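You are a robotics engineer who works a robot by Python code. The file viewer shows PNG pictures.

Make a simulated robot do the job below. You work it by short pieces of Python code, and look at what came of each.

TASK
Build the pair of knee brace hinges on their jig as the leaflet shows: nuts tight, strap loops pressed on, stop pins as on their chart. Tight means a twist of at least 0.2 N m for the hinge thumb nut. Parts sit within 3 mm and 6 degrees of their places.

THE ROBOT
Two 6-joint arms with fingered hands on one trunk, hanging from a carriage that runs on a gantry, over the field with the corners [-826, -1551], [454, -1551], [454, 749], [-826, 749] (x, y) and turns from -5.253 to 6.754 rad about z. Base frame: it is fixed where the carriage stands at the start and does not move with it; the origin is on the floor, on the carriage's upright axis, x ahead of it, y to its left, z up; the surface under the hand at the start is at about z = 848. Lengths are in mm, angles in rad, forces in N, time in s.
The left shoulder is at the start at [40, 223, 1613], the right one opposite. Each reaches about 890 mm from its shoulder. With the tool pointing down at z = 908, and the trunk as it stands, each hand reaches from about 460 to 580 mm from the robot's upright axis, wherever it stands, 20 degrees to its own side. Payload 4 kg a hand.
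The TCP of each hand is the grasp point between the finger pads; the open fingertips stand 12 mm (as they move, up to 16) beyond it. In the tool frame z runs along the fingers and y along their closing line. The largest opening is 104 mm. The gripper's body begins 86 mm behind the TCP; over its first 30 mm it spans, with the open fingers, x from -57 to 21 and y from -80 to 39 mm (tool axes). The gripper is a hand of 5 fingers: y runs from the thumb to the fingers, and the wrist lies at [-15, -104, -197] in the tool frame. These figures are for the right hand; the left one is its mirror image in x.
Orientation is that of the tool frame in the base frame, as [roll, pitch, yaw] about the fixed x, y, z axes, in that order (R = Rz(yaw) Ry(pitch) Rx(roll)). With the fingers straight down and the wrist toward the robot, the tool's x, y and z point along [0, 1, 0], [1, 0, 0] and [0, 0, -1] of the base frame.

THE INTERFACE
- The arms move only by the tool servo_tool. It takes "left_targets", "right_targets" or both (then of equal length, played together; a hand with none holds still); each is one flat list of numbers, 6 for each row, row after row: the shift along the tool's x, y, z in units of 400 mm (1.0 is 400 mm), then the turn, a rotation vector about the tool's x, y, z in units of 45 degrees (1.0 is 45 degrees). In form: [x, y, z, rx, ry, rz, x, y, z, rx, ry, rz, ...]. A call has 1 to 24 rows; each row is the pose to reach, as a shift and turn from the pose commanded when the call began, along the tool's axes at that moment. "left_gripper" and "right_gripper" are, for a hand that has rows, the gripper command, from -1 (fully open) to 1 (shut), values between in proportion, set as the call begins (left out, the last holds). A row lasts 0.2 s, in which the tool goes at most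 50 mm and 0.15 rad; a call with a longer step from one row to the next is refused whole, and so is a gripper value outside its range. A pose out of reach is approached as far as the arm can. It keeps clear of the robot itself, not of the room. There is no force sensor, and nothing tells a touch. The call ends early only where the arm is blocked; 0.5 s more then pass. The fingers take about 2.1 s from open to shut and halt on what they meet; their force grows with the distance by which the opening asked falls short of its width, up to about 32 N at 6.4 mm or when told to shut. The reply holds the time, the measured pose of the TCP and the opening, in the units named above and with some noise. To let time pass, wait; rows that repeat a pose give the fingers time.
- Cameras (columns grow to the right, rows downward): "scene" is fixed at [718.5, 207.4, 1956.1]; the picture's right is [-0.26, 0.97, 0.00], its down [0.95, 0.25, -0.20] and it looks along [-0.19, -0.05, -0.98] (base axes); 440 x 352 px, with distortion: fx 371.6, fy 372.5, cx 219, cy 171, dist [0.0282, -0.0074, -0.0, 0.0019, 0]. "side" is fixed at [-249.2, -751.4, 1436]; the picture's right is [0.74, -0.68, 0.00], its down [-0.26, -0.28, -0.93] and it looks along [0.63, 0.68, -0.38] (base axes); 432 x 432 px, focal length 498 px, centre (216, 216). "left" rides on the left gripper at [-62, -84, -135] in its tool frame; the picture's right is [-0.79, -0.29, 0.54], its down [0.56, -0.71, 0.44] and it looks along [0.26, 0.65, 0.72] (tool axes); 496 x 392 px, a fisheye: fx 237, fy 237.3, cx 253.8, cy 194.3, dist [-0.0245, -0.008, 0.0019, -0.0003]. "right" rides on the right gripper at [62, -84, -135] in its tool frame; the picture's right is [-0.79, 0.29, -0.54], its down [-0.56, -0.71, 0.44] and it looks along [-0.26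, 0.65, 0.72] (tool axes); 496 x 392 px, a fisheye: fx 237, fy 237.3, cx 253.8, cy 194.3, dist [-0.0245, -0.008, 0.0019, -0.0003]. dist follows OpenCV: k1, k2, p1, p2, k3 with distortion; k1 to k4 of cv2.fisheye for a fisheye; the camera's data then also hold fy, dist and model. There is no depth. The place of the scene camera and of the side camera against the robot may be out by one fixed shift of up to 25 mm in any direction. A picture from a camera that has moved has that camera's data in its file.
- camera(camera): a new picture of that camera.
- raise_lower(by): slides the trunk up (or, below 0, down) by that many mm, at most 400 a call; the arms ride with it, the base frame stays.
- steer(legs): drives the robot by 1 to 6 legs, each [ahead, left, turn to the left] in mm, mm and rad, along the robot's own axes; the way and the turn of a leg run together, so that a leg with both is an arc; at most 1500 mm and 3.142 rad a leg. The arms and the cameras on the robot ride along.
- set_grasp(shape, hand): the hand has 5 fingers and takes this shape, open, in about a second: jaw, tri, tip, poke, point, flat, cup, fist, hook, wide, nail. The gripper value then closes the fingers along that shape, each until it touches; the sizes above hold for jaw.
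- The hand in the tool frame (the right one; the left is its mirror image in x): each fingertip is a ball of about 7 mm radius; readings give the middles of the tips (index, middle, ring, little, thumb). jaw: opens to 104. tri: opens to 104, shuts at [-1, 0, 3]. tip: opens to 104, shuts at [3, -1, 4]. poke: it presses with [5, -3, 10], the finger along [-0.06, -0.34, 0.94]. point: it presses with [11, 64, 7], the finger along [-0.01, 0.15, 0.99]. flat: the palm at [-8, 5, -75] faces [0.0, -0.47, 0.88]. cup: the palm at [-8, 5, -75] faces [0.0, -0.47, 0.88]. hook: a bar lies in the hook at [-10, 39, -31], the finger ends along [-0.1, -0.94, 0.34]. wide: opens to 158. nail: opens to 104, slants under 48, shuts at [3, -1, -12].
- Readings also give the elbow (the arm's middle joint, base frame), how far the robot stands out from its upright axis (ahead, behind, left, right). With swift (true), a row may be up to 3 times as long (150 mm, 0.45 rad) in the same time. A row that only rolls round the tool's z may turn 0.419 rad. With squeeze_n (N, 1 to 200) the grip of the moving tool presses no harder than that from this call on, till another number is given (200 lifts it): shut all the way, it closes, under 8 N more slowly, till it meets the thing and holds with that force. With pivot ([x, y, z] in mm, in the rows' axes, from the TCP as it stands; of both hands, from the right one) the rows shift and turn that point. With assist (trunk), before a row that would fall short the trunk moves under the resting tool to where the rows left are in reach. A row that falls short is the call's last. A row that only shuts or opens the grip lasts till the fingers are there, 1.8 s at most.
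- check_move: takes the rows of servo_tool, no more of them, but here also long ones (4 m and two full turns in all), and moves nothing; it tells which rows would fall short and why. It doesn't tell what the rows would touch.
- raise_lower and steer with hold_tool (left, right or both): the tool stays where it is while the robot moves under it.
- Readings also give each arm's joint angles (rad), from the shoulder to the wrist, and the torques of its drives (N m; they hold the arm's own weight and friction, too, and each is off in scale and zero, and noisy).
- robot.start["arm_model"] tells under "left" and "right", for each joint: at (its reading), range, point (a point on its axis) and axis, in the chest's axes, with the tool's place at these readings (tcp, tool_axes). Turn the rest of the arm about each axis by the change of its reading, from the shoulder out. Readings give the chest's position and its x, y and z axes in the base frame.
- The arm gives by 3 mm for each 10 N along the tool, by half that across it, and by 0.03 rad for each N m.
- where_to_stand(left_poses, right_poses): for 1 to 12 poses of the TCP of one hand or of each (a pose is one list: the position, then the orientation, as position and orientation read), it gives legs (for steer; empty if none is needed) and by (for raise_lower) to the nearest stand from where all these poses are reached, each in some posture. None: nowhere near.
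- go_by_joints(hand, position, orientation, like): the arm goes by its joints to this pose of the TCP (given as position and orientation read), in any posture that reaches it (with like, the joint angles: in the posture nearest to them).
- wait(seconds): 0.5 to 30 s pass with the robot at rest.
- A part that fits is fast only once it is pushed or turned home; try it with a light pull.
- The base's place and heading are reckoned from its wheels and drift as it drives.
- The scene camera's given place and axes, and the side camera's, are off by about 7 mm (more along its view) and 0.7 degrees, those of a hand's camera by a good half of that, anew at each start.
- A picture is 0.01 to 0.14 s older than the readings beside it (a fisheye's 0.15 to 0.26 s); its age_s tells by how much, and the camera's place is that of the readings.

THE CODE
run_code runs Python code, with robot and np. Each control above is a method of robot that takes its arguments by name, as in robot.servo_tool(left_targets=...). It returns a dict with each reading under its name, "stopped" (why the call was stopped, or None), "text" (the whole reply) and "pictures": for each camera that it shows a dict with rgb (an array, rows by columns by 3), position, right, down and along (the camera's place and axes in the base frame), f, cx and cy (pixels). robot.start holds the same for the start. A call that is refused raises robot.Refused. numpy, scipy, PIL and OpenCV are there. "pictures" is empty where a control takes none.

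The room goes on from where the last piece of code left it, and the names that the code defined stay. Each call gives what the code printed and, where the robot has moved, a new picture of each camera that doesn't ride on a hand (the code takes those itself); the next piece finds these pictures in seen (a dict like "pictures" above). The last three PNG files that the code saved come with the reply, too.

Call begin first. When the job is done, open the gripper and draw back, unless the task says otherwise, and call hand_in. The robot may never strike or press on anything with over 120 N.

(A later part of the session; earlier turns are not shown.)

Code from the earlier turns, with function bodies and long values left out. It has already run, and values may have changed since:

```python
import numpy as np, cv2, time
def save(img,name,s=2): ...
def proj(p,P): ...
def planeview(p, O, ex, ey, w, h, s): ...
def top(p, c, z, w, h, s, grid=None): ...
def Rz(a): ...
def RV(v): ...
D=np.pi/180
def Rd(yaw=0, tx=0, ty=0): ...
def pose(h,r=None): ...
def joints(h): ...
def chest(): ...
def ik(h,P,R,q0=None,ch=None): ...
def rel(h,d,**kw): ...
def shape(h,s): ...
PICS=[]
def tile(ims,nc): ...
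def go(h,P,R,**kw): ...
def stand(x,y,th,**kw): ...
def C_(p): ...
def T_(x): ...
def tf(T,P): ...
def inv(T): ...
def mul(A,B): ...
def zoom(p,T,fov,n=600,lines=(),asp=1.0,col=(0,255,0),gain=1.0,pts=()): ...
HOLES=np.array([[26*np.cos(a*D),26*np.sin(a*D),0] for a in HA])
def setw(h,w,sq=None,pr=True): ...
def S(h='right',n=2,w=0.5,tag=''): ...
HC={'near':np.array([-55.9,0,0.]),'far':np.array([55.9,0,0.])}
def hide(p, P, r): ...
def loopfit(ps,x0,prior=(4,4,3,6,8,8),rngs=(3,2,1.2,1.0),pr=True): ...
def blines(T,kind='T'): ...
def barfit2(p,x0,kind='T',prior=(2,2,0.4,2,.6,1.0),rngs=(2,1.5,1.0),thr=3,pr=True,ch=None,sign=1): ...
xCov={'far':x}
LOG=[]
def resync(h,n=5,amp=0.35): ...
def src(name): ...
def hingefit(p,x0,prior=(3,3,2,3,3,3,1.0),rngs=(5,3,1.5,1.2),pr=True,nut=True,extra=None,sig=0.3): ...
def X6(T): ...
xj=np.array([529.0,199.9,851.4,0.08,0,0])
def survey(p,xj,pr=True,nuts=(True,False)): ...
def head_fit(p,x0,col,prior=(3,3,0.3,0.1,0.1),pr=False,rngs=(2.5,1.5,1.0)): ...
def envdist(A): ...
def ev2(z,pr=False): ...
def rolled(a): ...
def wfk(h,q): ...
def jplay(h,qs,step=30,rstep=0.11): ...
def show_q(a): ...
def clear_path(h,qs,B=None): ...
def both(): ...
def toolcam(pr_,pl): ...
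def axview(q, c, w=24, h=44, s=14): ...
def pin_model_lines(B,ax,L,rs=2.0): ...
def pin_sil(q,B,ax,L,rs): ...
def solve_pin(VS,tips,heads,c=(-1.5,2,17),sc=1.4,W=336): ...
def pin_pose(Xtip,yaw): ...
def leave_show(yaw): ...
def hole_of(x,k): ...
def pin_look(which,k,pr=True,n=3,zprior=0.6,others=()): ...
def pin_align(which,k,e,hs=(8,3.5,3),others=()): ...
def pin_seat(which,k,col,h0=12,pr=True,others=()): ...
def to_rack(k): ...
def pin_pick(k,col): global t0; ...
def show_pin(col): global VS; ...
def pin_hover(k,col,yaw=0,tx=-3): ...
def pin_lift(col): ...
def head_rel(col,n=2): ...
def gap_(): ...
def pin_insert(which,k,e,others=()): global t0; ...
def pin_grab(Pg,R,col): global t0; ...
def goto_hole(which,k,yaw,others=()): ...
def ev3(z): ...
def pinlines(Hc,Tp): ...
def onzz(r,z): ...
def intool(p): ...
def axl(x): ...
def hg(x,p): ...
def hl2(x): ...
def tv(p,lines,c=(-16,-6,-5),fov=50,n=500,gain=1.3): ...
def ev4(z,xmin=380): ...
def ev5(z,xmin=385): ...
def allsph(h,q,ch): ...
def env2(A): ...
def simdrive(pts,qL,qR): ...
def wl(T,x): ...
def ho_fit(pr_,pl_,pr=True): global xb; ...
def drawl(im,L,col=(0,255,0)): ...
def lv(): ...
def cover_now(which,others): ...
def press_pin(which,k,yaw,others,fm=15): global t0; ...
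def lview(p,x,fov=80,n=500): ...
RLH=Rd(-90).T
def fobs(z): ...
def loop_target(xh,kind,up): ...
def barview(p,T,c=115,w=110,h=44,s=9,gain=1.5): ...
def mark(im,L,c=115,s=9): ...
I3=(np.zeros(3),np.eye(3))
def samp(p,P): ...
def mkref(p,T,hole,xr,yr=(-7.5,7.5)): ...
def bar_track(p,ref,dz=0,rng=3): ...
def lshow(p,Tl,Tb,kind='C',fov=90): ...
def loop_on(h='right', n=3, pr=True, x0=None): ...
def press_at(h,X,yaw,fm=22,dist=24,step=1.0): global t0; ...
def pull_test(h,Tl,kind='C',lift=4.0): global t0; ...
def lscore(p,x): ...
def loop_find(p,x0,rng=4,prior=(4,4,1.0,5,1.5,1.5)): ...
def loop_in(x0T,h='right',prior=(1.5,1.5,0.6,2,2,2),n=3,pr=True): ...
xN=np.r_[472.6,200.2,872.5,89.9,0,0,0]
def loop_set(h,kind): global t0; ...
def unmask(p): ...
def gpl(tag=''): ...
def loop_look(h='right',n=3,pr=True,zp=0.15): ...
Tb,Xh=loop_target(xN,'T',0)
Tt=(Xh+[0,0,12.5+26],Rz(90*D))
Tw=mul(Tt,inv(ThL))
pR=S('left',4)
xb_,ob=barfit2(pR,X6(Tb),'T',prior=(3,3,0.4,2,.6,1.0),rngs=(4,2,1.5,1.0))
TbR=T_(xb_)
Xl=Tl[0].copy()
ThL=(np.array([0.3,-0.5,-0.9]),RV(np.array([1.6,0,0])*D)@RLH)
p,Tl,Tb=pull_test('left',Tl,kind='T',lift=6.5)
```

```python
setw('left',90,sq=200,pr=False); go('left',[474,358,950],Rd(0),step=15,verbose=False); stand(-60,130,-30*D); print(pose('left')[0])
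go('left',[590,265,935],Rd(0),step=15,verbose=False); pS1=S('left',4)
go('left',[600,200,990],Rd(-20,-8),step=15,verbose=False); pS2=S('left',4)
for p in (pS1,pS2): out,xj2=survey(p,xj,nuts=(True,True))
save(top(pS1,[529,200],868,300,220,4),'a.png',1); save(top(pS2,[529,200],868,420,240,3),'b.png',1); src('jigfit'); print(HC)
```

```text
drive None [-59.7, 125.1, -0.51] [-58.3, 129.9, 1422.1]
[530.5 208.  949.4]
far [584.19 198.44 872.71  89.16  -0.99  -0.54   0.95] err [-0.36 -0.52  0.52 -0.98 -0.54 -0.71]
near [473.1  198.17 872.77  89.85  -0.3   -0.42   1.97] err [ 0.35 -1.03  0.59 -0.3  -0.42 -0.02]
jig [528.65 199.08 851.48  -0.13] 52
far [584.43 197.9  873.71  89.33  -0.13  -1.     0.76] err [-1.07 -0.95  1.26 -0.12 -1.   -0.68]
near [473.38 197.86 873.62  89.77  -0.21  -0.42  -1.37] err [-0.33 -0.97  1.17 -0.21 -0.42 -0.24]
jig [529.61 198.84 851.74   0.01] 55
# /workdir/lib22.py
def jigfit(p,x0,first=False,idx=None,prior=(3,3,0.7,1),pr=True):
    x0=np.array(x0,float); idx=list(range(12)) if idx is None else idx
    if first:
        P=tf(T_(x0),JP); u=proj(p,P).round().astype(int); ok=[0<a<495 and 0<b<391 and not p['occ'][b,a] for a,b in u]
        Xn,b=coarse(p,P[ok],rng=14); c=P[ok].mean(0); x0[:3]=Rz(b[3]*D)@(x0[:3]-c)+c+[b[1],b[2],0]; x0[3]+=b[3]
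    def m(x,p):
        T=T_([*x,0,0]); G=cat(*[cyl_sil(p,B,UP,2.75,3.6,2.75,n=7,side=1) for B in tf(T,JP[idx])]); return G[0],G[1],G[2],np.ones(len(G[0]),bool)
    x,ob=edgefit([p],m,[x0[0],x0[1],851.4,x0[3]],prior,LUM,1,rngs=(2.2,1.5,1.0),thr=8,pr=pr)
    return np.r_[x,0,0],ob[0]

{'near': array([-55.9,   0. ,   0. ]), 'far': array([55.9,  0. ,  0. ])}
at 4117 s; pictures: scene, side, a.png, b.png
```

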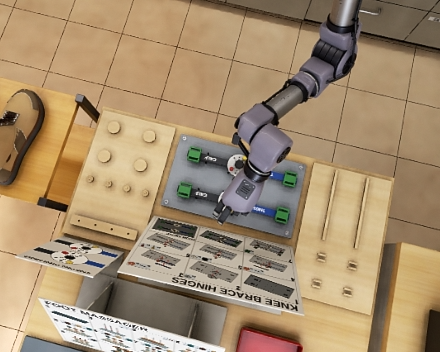

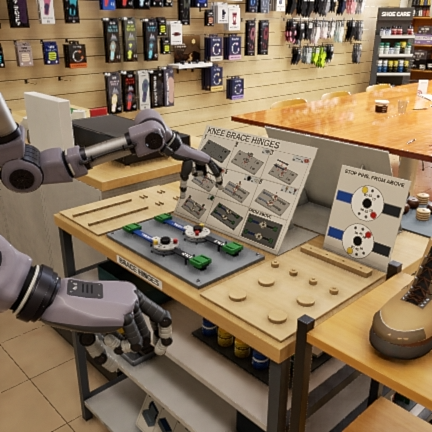

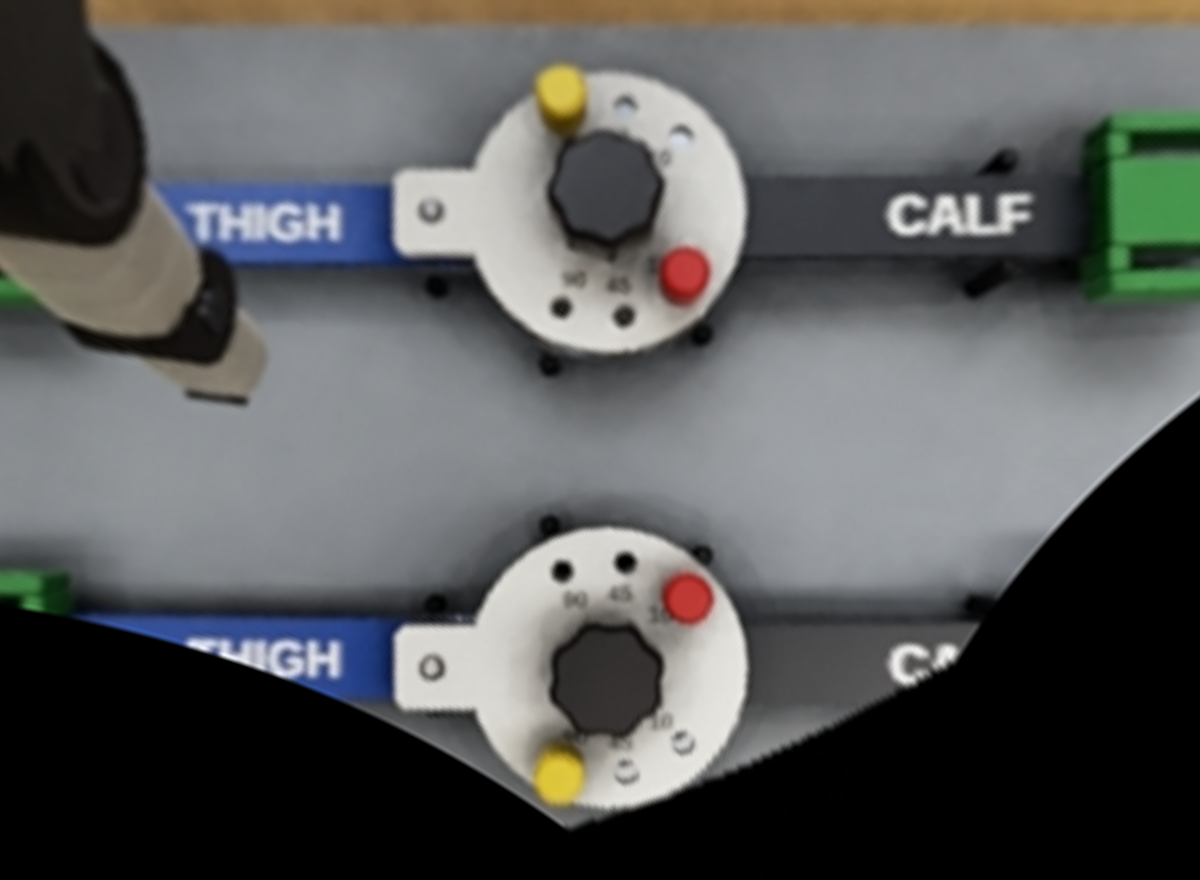

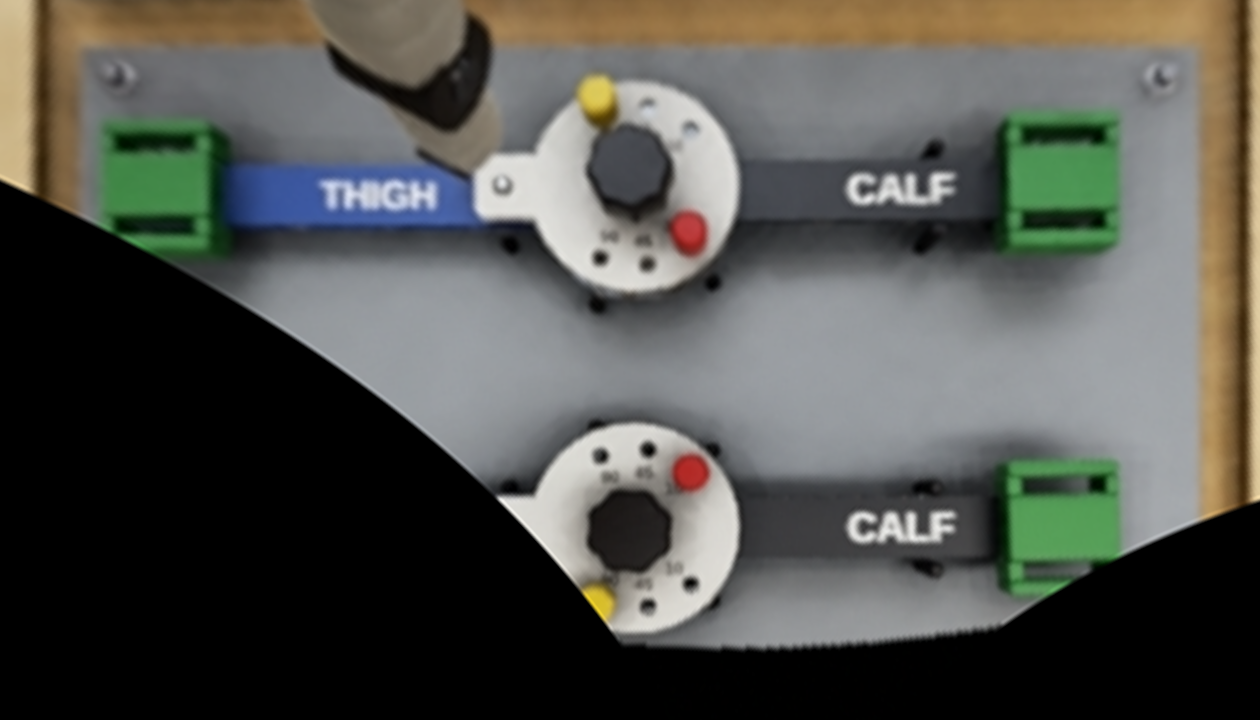

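```python
def loops_vs_jig(p,xj_):
    for which in ('far','near'):
        for kind,dy,z in (('T',158,871.0),('C',-138,876.6)):
            N=tf(T_(xj_),HC[which]+[0,dy,0]); N[2]=z+(xj_[2]-851.4); u=proj(p,N)
            if np.hypot(u[0]-253.8,u[1]-194.3)>215 or not(15<u[1]<377): continue
            best=None
            for dx in (-2,0,2):
                x,ob=loopfit([p],np.r_[N+[dx,0,0],90,0,0],prior=(4,4,0.2,3,0.5,0.5),rngs=(2,1.5,1.0),pr=False); sc=lscore(p,x)
                if best is None or sc[0]<best[0][0]: best=(sc,x)
            sc,x=best; print('  ',which,kind,'off',x[:3]-N,'yaw %.1f'%(x[3]-90-xj_[3]),'sc %.2f n %d'%sc,'dist %.0f'%np.linalg.norm(N-p['position']))
views=[pS2]
for P,R in (([590,330,975],Rd(0,-15)),([560,300,1000],Rd(0,-25)),([600,170,985],Rd(-30,-20))):
    try:
        go('left',P,R,step=20,verbose=False); views.append(S('left',4))
    except Exception as e: print('skip',P,e)
for p in views:
    out,xj2=survey(p,xj,nuts=(True,True)); loops_vs_jig(p,xj2)
save(tile([top(p,[529,205],871,420,240,1.8) for p in views],2),'a.png',1)
```

```text
far [584.43 197.9  873.71  89.33  -0.13  -1.     0.76] err [-1.07 -0.95  1.26 -0.12 -1.   -0.68]
near [473.38 197.86 873.62  89.77  -0.21  -0.42  -1.37] err [-0.33 -0.97  1.17 -0.21 -0.42 -0.24]
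jig [529.61 198.84 851.74   0.01] 55
   far C off [ 0.5  -1.17 -0.03] yaw 0.3 sc 0.30 n 93 dist 276
far [584.87 198.99 873.4   89.27  -0.06   0.23   0.9 ] err [-0.9  -0.29  0.97 -0.06  0.23 -0.74]
near [473.75 198.94 872.37  89.47  -0.09  -0.55   0.  ] err [-0.22 -0.34 -0.06 -0.08 -0.56 -0.53]
jig [529.87 199.28 851.72   0.  ] 41
   far T off [ 0.92 -1.14 -0.04] yaw -0.9 sc 0.40 n 74 dist 252
far [584.32 197.94 873.11  88.99  -0.46  -0.01   0.93] err [-1.02 -0.66  0.87 -0.46 -0.02 -1.08]
near [472.51 198.05 873.15  89.6    0.69  -2.03   0.  ] err [-1.03 -0.42  0.91  0.69 -2.03 -0.47]
jig [529.44 198.53 851.54   0.07] 33
   far T off [ 1.12 -0.3  -0.02] yaw -0.1 sc 0.59 n 40 dist 290
far [584.68 198.36 872.76  89.29  -0.43  -0.6    0.73] err [-1.08 -1.04  0.98 -0.43 -0.61 -0.64]
near [473.9  198.57 871.85  90.91  -0.91  -0.19   0.5 ] err [-0.06 -0.97  0.07 -0.91 -0.18  0.98]
jig [529.86 199.47 851.08  -0.07] 36
   far C off [ 0.59 -1.04  0.02] yaw 1.1 sc 0.31 n 95 dist 263
at 4123 s; pictures: scene, side, a.png
```

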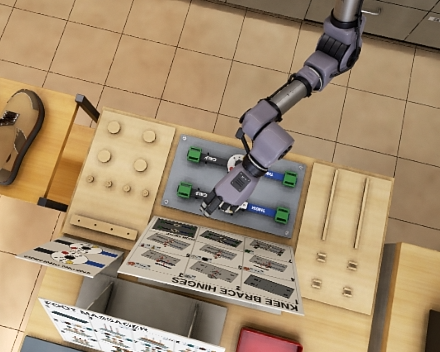

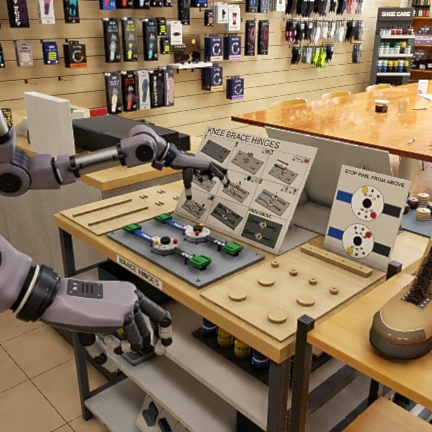

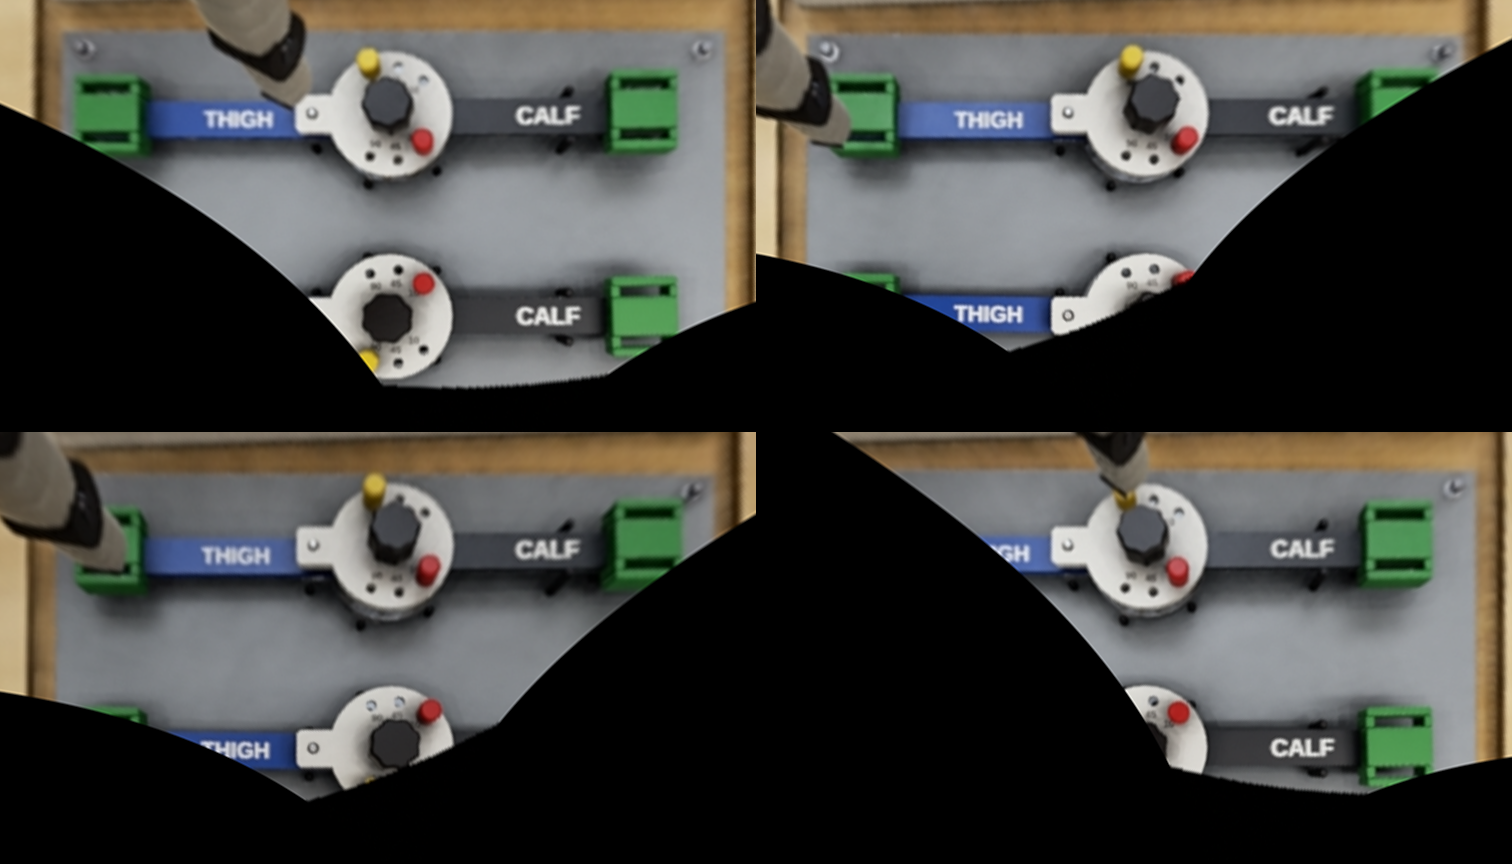

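```python
views=[]
for P,R in (([510,230,985],Rd(-10,0)),([490,215,975],Rd(-20,3)),([470,330,975],Rd(10,0))):
    try:
        go('left',P,R,step=20,verbose=False); views.append(S('left',4))
    except Exception as e: print('skip',P,e)
for p in views:
    out,xj2=survey(p,xj,nuts=(True,True)); loops_vs_jig(p,xj2)
save(tile([top(p,[529,205],871,420,240,1.8) for p in views],2),'a.png',1)
```

```text
far [584.5  197.54 872.32  89.27  -0.    -0.62   1.52] err [-1.46 -1.09  0.31  0.   -0.62 -0.79]
near [473.58 197.51 872.31  89.55  -0.05  -0.71   0.79] err [-0.59 -1.02  0.3  -0.05 -0.71 -0.5 ]
jig [530.06 198.57 851.31   0.05] 67
   far T off [-2.  0.  0.] yaw -0.1 sc 0.80 n 0 dist 343
   far C off [-0.1  -0.24 -0.01] yaw 0.5 sc 0.33 n 91 dist 313
   near T off [ 1.28 -1.59 -0.07] yaw -0.8 sc 0.35 n 93 dist 306
   near C off [ 0.26 -0.54  0.01] yaw 1.2 sc 0.29 n 96 dist 272
far [584.35 198.5  872.7   89.39  -0.14  -0.43   0.83] err [-1.28 -1.09  0.4  -0.14 -0.43 -0.69]
near [473.07 198.26 872.87  89.5   -0.28  -1.08   0.75] err [-0.75 -1.17  0.56 -0.27 -1.08 -0.58]
jig [529.73 199.51 851.6    0.08] 61
   far T off [-2.  0.  0.] yaw -0.1 sc 0.80 n 0 dist 350
   far C off [ 0.45 -0.67 -0.04] yaw 0.6 sc 0.30 n 91 dist 320
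   near T off [ 1.13 -1.58 -0.04] yaw -0.4 sc 0.33 n 92 dist 306
   near C off [ 0.52 -1.06 -0.04] yaw 2.1 sc 0.36 n 91 dist 272
far [584.42 197.4  873.65  89.53   0.3   -1.45   1.01] err [-1.28 -0.4   0.66  0.31 -1.45 -0.41]
near [473.08 197.28 874.14  89.36  -0.51  -0.95   0.71] err [-0.82 -0.63  1.15 -0.5  -0.95 -0.59]
jig [529.8  197.85 852.29  -0.06] 56
   far T off [ 0.15 -1.09 -0.04] yaw 0.0 sc 0.32 n 89 dist 315
   near T off [ 1.05 -1.11 -0.07] yaw -1.4 sc 0.36 n 94 dist 266
at 4128 s; pictures: scene, side, a.png
```

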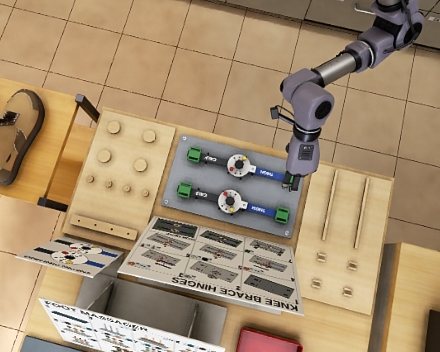

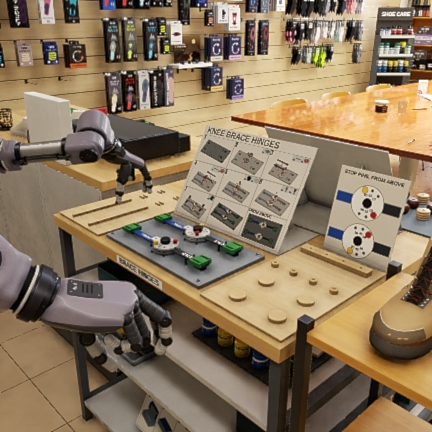

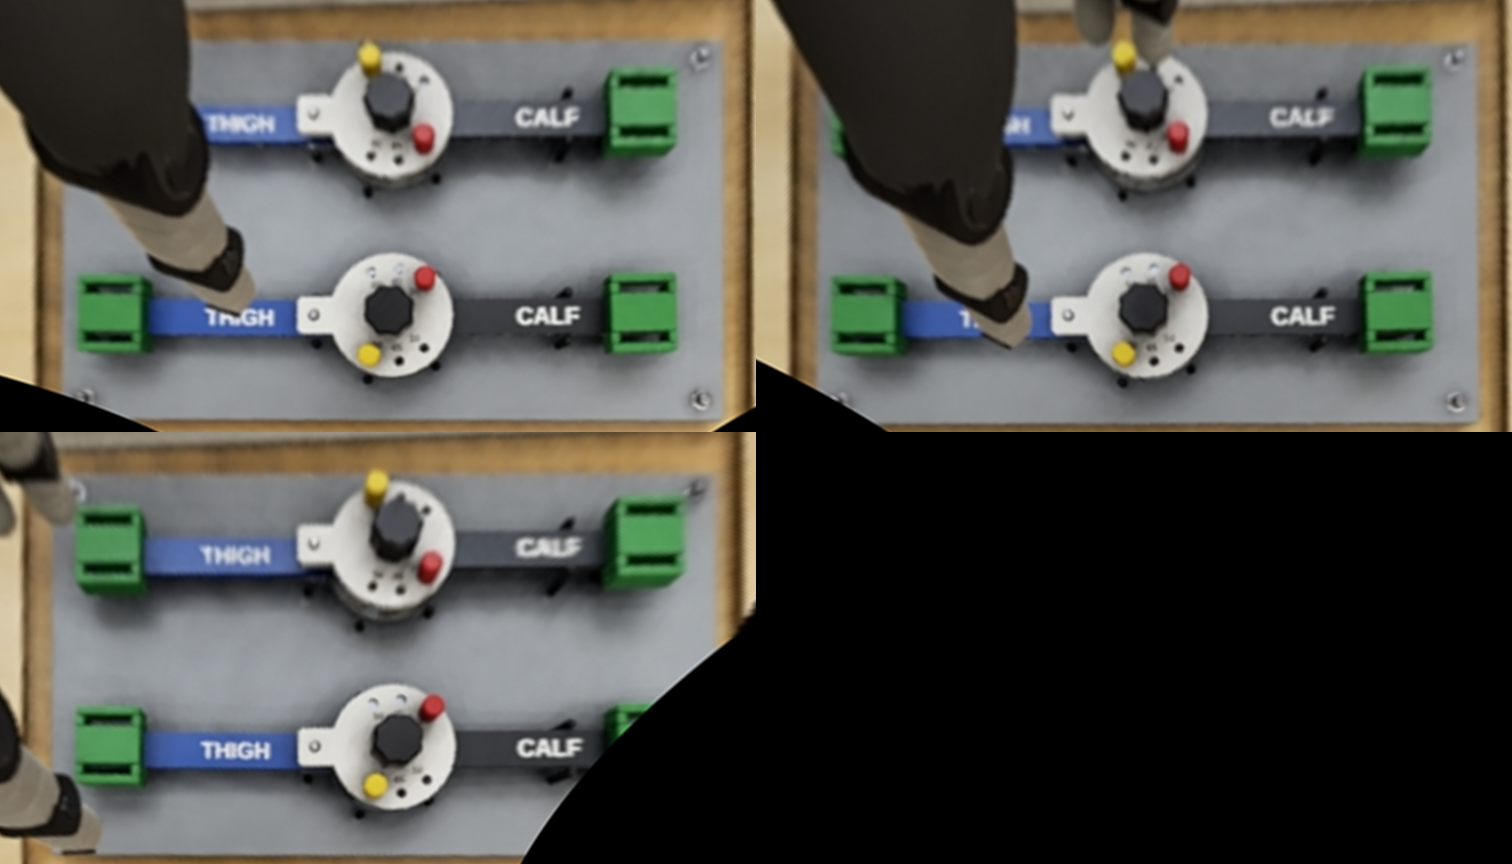

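```python
Cc=np.array([824,-160,932.]); ey=np.array([800-848,0,846-1019.]); ey/=np.linalg.norm(ey); cand=[]
for q in PICS:
    if 'along' not in q or q.get('h') not in ('left','right'): continue
    v=Cc-q['position']; d=np.linalg.norm(v); cs=(v/d)@q['along']
    if cs>0.8 and v[0]>100: cand.append((d,q['id']))
cand.sort(); print(cand[:12],len(cand))
ids=[cand[k][1] for k in (0,3,8,len(cand)//3)]
save(tile([planeview(C_(PICS[i]),Cc,[0,-1,0],ey,210,200,3) for i in ids],2),'a.png',1)
```

```text
[(np.float64(179.83756559740235), 861), (np.float64(183.43211278290403), 911), (np.float64(183.5229958343095), 912), (np.float64(184.68205110405293), 908), (np.float64(184.76931563438768), 907), (np.float64(184.98899967295355), 909), (np.float64(184.98899967295355), 910), (np.float64(185.6887988005739), 913), (np.float64(187.90234165651057), 892), (np.float64(191.695200774563), 906), (np.float64(192.21932785232596), 905), (np.float64(195.05840151093201), 904)] 191
at 4128 s; pictures: a.png
```

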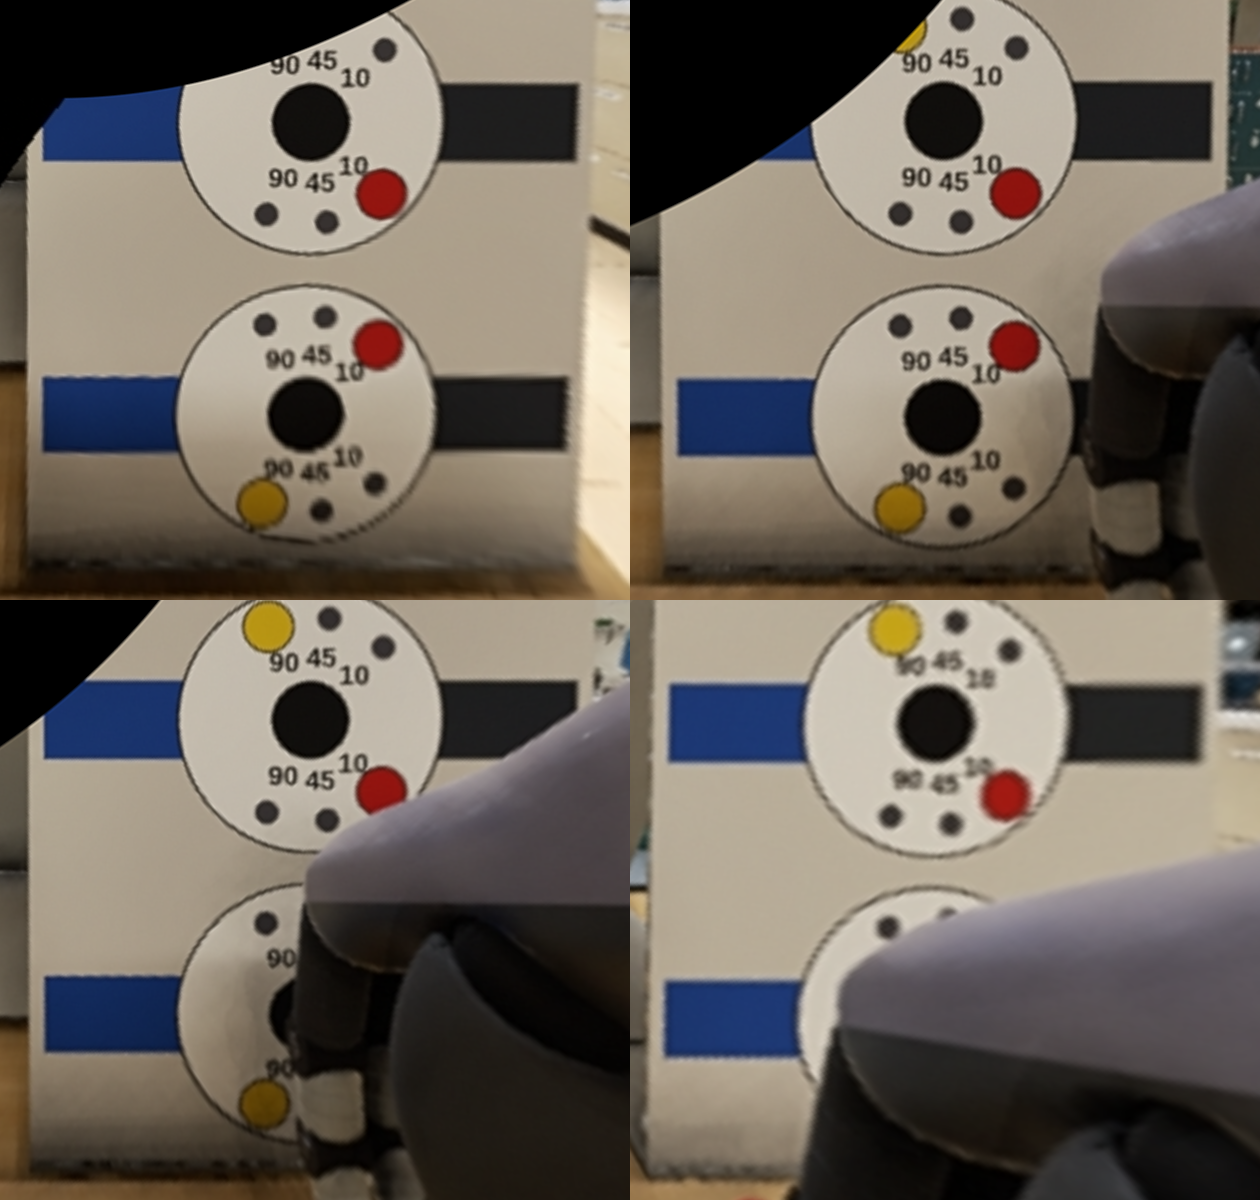

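```python
go('left',[450,300,975],Rd(0),step=20,verbose=False); setw('left',30,pr=False); stand(-200,100,-15*D); print(pose('left')[0],pose('right')[0])
ch=chest(); q=joints('left')
for P,R in (([440,262,960],Rd(0,-25)),([470,262,925],Rd(0,-48))):
    q,e,m=ik('left',np.array(P,float),R,q); print(q,e,m,env2(allsph('left',q,ch)))
```

```text
drive None [-202.9, 99.8, -0.267] [-200.5, 100.9, 1421.7]
[251.8 389.2 973.2] [   4.1 -297.1 1029.1]
[ 0.06  0.03  0.    1.57 -0.39 -0.61  0.48] 2.2160426158339616e-13 0.18116744280181327 [ 54. 233. 999. 479. 959.]
[ 0.09  0.24  0.    1.1  -2.39 -0.32  2.68] 1.5752373020583725e-13 0.32322060590163826 [ 18. 191. 999. 461. 979.]
at 4134 s; pictures: scene, side
```

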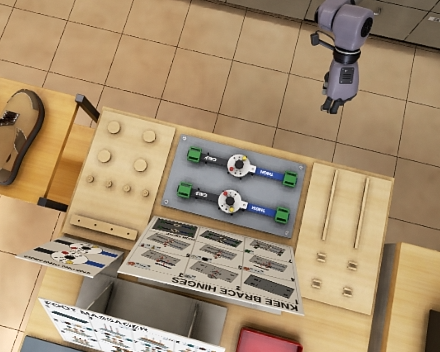

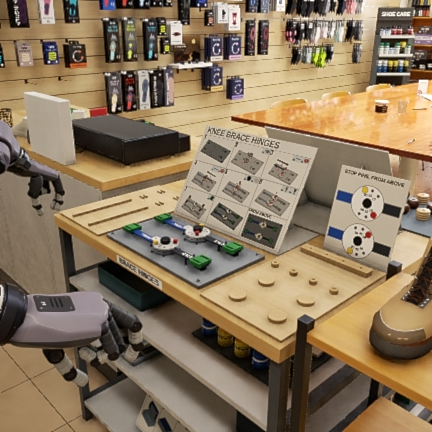

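```python
P1,R1=np.array([470,275,922.]),Rd(0,-32); q,e,m=ik('left',P1,R1,joints('left')); print(q,e,m,env2(allsph('left',q,ch)))
go('left',[440,275,965],Rd(0,-25),step=25,verbose=False); go('left',P1,R1,step=12,verbose=False); pL=S('left',6); print(pL['position'])
ims=[zoom(pL,[473,198,878],100,700,asp=0.55,gain=1.3),zoom(pL,[584.4,198,878],100,700,asp=0.55,gain=1.3)]
def heads(p,which,pins):
    x0=np.r_[xCov[which][:2],872.5,89.5,0,0]
    def ex(q):
        for j,_ in pins: hide(q,tf(T_(x0),[HOLES[j]+[0,0,3],HOLES[j]+[0,0,9]]),8)
    x=hingefit(p,x0,prior=(4,4,.6,1,.3,.3,1),extra=ex,pr=False,rngs=(3,1.5,1.2))
    for k,col in pins:
        Hh=hole_of(x,k); xh,ob=head_fit(p,np.r_[Hh+[0,0,11],0,0],col,prior=(.25,.25,3,1,1),rngs=(2,1.5,1.0)); print(which,k,col,xh[:3]-Hh,ob[2].sum())
xCov['far'][:2]=[584.4,198.2]; xCov['near'][:2]=[473.2,198.2]
for p in (pL,views[0],views[1]): heads(p,'near',[(0,'y'),(5,'r')]); heads(p,'far',[(3,'y'),(2,'r')])
save(tile(ims,2),'a.png',1)
```

```text
[ 0.11  0.11  0.    1.22 -0.9  -0.25  1.08] 3.5160119903265577e-13 0.25806406998522136 [ 15. 189. 999. 476. 966.]
[333.85 210.41 991.53]
near 0 y [-0.05  0.15 10.88] 22
near 5 r [-0.01 -0.16 11.41] 23
far 3 y [ 0.   -0.07 10.78] 15
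far 2 r [ 0.02 -0.07 11.09] 24
near 0 y [ 0.2  -0.03 12.55] 24
near 5 r [ 0.1  -0.15 10.59] 23
far 3 y [ 0.04 -0.05 10.77] 22
far 2 r [ 0.05  0.3  12.58] 20
near 0 y [ 0.18 -0.1  13.08] 24
near 5 r [ 0.04 -0.01 11.4 ] 18
far 3 y [ 0.03 -0.08 11.15] 17
far 2 r [ 0.05  0.11 12.39] 18
at 4138 s; pictures: scene, side, a.png
```

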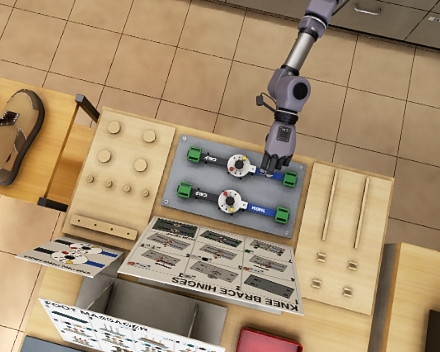

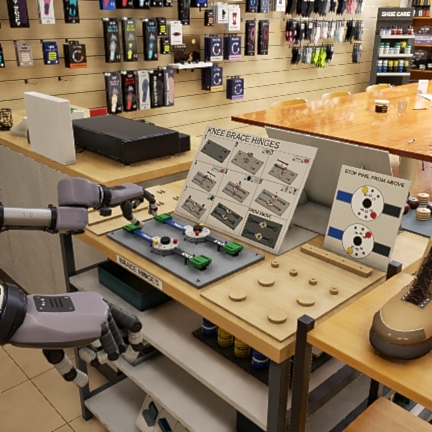

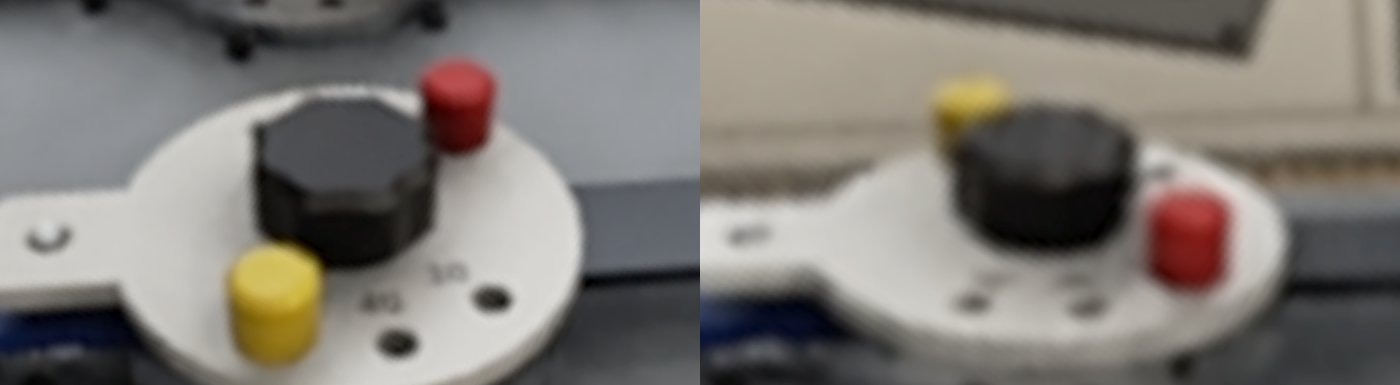

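```python
go('left',[440,285,975],Rd(0,-15),step=15,verbose=False)
import types
names=[k for k,v in globals().items() if isinstance(v,types.FunctionType) and any(s in k.lower() for s in ('nut','twist','tight','turn','wrench','stroke','torq','screw'))]
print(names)
for n in names:
    if any(s in n.lower() for s in ('twist','tight','turn','wrench','stroke','torq','screw')): print('###',n); src(n)
```

```text
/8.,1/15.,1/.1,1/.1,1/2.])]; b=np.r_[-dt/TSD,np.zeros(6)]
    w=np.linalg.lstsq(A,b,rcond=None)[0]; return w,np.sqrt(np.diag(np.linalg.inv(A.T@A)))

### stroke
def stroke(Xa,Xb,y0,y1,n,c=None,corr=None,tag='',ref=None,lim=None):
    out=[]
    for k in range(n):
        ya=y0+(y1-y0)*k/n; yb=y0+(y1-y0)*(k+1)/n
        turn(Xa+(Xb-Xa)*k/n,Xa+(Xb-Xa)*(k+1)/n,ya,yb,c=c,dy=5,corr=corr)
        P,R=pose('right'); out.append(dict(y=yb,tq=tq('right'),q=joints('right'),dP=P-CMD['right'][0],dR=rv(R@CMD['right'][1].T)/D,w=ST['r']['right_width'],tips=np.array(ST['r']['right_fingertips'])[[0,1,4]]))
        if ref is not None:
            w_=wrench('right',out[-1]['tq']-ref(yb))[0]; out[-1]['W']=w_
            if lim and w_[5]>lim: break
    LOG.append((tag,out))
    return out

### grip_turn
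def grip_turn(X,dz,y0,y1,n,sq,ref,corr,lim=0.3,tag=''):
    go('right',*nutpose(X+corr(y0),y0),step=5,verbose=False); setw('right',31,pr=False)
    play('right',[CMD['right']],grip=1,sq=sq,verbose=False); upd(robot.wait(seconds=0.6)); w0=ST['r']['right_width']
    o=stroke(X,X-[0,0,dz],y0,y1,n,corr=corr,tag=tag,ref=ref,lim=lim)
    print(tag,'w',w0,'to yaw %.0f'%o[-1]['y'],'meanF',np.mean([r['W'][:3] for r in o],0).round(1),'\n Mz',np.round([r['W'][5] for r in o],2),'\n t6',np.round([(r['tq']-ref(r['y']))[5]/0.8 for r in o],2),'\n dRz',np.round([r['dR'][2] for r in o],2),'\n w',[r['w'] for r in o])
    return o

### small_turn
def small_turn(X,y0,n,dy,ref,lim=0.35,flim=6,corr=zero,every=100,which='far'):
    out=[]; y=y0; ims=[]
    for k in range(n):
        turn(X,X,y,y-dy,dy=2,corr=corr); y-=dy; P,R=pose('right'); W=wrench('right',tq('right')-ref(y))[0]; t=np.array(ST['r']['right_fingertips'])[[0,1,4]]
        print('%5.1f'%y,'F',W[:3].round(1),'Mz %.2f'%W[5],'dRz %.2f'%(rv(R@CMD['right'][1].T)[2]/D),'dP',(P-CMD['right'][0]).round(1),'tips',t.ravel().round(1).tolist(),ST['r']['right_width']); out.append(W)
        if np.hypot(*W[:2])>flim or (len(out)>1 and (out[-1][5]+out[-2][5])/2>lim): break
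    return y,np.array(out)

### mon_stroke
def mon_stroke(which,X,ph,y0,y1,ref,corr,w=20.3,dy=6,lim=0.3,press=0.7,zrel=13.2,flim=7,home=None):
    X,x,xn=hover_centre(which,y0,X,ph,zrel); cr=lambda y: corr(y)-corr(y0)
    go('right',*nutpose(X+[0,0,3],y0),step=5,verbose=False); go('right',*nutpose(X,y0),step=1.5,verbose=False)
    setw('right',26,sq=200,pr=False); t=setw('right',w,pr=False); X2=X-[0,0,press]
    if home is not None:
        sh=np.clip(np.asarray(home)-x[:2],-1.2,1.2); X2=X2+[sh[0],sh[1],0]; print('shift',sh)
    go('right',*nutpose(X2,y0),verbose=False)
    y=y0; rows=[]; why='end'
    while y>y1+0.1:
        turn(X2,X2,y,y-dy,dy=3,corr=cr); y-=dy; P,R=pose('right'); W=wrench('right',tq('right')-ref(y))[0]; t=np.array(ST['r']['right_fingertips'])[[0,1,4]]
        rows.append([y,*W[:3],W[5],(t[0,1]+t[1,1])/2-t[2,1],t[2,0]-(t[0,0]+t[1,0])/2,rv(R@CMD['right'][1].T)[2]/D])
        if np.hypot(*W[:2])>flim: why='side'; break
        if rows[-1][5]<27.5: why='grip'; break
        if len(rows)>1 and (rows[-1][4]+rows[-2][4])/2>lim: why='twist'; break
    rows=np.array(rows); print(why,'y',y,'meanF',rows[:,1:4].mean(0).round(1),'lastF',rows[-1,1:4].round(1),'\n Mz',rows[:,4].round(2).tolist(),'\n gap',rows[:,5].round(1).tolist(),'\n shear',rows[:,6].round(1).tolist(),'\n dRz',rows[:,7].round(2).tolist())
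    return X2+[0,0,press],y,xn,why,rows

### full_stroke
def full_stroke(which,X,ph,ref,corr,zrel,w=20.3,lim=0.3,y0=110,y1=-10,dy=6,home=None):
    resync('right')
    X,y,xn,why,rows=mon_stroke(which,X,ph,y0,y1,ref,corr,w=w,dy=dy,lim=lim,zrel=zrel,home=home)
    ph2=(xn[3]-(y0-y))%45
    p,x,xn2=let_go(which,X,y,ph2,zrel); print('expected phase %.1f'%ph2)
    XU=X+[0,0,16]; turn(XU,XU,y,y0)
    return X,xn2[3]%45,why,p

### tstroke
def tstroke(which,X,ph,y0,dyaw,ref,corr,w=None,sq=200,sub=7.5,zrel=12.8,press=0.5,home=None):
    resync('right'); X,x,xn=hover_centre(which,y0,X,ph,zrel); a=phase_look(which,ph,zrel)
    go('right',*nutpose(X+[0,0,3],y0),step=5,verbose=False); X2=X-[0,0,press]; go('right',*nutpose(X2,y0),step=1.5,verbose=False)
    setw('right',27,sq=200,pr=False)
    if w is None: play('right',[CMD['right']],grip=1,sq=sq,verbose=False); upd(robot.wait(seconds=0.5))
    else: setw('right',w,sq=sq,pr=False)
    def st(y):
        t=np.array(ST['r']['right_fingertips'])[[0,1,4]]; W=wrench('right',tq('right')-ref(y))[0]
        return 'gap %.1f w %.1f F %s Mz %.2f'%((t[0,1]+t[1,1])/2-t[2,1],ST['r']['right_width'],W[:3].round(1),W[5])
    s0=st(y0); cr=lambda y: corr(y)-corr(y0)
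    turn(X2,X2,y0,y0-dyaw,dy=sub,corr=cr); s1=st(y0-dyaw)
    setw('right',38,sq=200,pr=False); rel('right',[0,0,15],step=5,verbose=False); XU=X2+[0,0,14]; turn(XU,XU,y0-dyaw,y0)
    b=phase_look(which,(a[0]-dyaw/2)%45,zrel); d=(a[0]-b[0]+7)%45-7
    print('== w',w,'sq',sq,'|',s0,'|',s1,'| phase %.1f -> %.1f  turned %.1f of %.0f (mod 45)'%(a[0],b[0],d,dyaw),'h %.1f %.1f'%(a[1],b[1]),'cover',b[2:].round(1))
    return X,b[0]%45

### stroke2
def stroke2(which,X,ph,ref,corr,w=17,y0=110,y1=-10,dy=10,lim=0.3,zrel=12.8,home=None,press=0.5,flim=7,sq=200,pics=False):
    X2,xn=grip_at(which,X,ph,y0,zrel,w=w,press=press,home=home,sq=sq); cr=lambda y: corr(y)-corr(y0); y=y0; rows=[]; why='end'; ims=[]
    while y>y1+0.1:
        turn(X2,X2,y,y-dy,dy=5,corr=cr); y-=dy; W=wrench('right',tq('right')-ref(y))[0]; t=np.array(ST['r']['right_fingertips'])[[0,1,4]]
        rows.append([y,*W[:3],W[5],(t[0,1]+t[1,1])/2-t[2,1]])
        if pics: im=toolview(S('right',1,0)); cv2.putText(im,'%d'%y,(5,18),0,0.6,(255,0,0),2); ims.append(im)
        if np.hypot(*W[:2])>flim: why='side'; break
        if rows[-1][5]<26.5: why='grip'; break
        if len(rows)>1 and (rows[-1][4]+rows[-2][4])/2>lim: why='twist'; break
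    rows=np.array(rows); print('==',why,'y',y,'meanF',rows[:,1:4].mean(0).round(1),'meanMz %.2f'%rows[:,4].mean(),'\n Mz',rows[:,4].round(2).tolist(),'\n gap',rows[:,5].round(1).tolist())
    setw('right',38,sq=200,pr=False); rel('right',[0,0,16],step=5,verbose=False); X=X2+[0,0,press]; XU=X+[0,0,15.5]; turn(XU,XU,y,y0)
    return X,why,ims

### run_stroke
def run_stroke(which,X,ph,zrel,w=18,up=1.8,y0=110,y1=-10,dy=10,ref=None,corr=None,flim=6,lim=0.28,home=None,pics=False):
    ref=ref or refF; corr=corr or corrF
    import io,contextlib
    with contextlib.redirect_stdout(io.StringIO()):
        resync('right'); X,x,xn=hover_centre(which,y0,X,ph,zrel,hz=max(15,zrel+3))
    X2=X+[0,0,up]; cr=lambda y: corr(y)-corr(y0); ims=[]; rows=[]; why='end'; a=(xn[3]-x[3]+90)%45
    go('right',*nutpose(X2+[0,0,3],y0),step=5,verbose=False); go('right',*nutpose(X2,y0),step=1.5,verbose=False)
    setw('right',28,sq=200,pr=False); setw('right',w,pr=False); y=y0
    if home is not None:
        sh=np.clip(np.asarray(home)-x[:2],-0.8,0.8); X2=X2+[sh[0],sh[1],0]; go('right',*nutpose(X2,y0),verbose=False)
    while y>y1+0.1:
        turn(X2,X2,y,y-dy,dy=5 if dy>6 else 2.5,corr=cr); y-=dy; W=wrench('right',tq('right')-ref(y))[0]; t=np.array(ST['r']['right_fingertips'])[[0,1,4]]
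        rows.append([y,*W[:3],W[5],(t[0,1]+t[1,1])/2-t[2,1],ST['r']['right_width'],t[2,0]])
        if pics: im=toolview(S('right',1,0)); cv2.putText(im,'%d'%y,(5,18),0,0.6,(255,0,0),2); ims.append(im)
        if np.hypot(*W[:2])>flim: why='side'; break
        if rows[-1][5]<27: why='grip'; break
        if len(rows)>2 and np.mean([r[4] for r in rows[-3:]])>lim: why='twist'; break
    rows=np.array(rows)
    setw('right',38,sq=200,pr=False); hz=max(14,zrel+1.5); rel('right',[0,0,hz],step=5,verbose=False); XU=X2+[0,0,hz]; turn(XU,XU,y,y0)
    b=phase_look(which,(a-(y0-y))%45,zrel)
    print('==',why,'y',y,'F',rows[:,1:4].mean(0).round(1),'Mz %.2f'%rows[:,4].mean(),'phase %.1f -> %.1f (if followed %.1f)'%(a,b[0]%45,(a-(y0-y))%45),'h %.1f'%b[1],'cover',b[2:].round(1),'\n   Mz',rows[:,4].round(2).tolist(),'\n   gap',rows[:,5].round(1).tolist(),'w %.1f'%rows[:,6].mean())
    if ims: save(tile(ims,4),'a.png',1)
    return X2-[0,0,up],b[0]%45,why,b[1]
at 4140 s; pictures: scene, side
```

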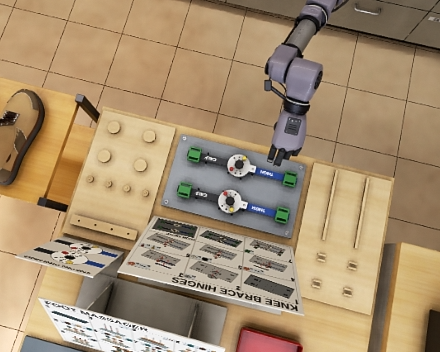

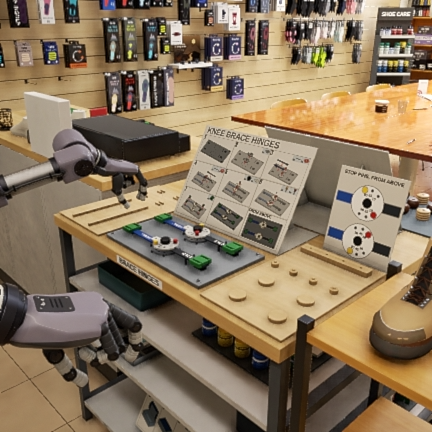

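```python
ks=list(globals().keys()); 
for k in ks:
    v=globals()[k]
    if isinstance(v,np.ndarray) and v.ndim==2 and v.shape[1] in (6,7,8,9) and 2<v.shape[0]<40 and v.dtype.kind=='f' and k not in ('rL','rR'): print(k,v.shape,'\n',v.round(2))
print([k for k in ks if isinstance(globals()[k],types.FunctionType)][-95:-30])
import glob,os; print(sorted(glob.glob('/workdir/*'),key=os.path.getmtime)[-12:])
```

```text
rows (14, 8) 
 [[ 68.    -0.64  -0.85   3.55  -0.11  35.35   2.75   0.19]
 [ 62.    -1.25   0.14   3.04   0.06  29.5    2.4   -0.22]
 [ 56.     0.05  -0.16   1.96  -0.06  35.4    1.7    0.1 ]
 [ 50.     0.18   0.16   2.34  -0.01  36.5    0.9   -0.2 ]
 [ 44.     0.92  -0.7    2.43   0.11  36.9    0.75  -0.1 ]
 [ 38.    -0.43  -1.37   4.13  -0.15  36.9    0.75  -0.06]
 [ 32.    -0.86  -0.     3.77  -0.11  36.35   2.25  -0.02]
 [ 26.    -0.96  -1.12   4.9   -0.1   36.15   1.75  -0.26]
 [ 20.    -1.65  -2.8    7.52  -0.05  37.15   2.15  -0.05]
 [ 14.    -0.41   0.69   3.64  -0.04  28.65   2.5   -0.01]
 [  8.     0.6   -1.1    3.93  -0.06  35.05   2.35  -0.14]
 [  2.    -0.74  -1.17   7.32  -0.    35.1    2.4    0.07]
 [ -4.     0.06  -2.04   3.75  -0.02  37.     0.95  -0.17]
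 [-10.     0.33  -0.88   3.61   0.08  35.8   -0.25   0.16]]
['over_hinge', 'gp', 'OC', 'hingefit', 'X6', 'hj', 'rim_pose', 'survey', 'nut_in', 'nut_over', 'unmask', 'over', 'cr2', 'multi', 'run_stroke', 'firm2', 'pin_axis', 'head_geom', 'head_lines', 'head_fit', 'pin_hover', 'pin_in', 'hsph', 'armsph', 'sdist', 'envdist', 'left_for', 'search', 'search2', 'minimize', 'ev2', 'rolled', 'wfk', 'jplay', 'show_q', 'clear_path', 'toolcam', 'axview', 'pin_model_lines', 'pin_sil', 'solve_pin', 'pin_pose', 'leave_show', 'hole_of', 'pin_look', 'pin_align', 'pin_seat', 'to_rack', 'pin_pick', 'show_pin', 'pin_grab', 'pin_lift', 'head_rel', 'gap_', 'pj', 'goto_hole', 'pin_insert', 'ev3', 'pinlines', 'onzz', 'intool', 'axl', 'hg', 'hl2', 'tv']
['/workdir/lib23.py', '/workdir/lib25.py', '/workdir/lib26.py', '/workdir/lib14.py', '/workdir/lib24.py', '/workdir/lib27.py', '/workdir/lib28.py', '/workdir/lib29.py', '/workdir/lib30.py', '/workdir/lib31.py', '/workdir/lib32.py', '/workdir/lib31b.py']
at 4140 s; pictures: none, as the robot has not moved
```

```python
src('firm2'); src('multi'); src('wrench'); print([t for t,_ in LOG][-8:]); 
for k in list(globals().keys()):
    v=globals()[k]
    if isinstance(v,(list,tuple)) and 0<len(v)<60 and k not in ('LOG','PICS','views','VS','vs','ims','AV','cand','out','res','names','ks','obs'):
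        try:
            a=np.array(v,float)
            if a.ndim==2 and a.shape[1]>=5 and a.shape[0]>3: print(k,a.shape)
        except Exception: pass
```

```text
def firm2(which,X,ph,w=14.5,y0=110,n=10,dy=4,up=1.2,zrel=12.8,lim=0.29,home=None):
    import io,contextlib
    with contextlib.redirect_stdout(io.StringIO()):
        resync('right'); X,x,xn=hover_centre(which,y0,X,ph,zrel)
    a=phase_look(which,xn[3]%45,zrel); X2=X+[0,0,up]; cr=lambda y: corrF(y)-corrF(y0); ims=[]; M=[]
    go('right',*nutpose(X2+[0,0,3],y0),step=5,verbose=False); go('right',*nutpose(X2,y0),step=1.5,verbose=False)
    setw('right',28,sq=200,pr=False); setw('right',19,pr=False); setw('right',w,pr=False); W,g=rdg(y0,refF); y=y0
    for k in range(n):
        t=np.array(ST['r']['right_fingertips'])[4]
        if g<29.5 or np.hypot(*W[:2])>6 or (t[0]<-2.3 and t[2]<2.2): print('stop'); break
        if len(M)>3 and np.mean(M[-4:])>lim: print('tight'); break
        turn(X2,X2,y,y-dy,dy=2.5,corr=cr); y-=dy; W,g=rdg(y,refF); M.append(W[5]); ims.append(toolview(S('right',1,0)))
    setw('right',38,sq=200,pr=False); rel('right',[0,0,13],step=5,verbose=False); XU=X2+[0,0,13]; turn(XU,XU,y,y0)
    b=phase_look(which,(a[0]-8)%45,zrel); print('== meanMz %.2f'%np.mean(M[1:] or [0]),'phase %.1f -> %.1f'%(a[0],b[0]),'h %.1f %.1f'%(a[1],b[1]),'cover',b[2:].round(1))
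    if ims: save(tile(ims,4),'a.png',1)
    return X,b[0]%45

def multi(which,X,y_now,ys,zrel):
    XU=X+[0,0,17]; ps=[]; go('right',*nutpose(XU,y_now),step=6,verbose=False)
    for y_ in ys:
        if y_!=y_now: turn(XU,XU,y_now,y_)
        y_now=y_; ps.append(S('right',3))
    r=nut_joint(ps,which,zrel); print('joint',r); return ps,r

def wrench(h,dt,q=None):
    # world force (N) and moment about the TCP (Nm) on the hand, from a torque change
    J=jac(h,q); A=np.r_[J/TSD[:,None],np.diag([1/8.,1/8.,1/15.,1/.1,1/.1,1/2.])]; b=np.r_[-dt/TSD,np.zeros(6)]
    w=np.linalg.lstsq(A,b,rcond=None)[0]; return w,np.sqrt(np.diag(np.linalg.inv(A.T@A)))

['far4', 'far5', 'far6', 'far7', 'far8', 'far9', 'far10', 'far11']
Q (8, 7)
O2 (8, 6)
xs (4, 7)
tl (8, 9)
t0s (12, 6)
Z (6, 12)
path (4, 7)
at 4140 s; pictures: none, as the robot has not moved
```

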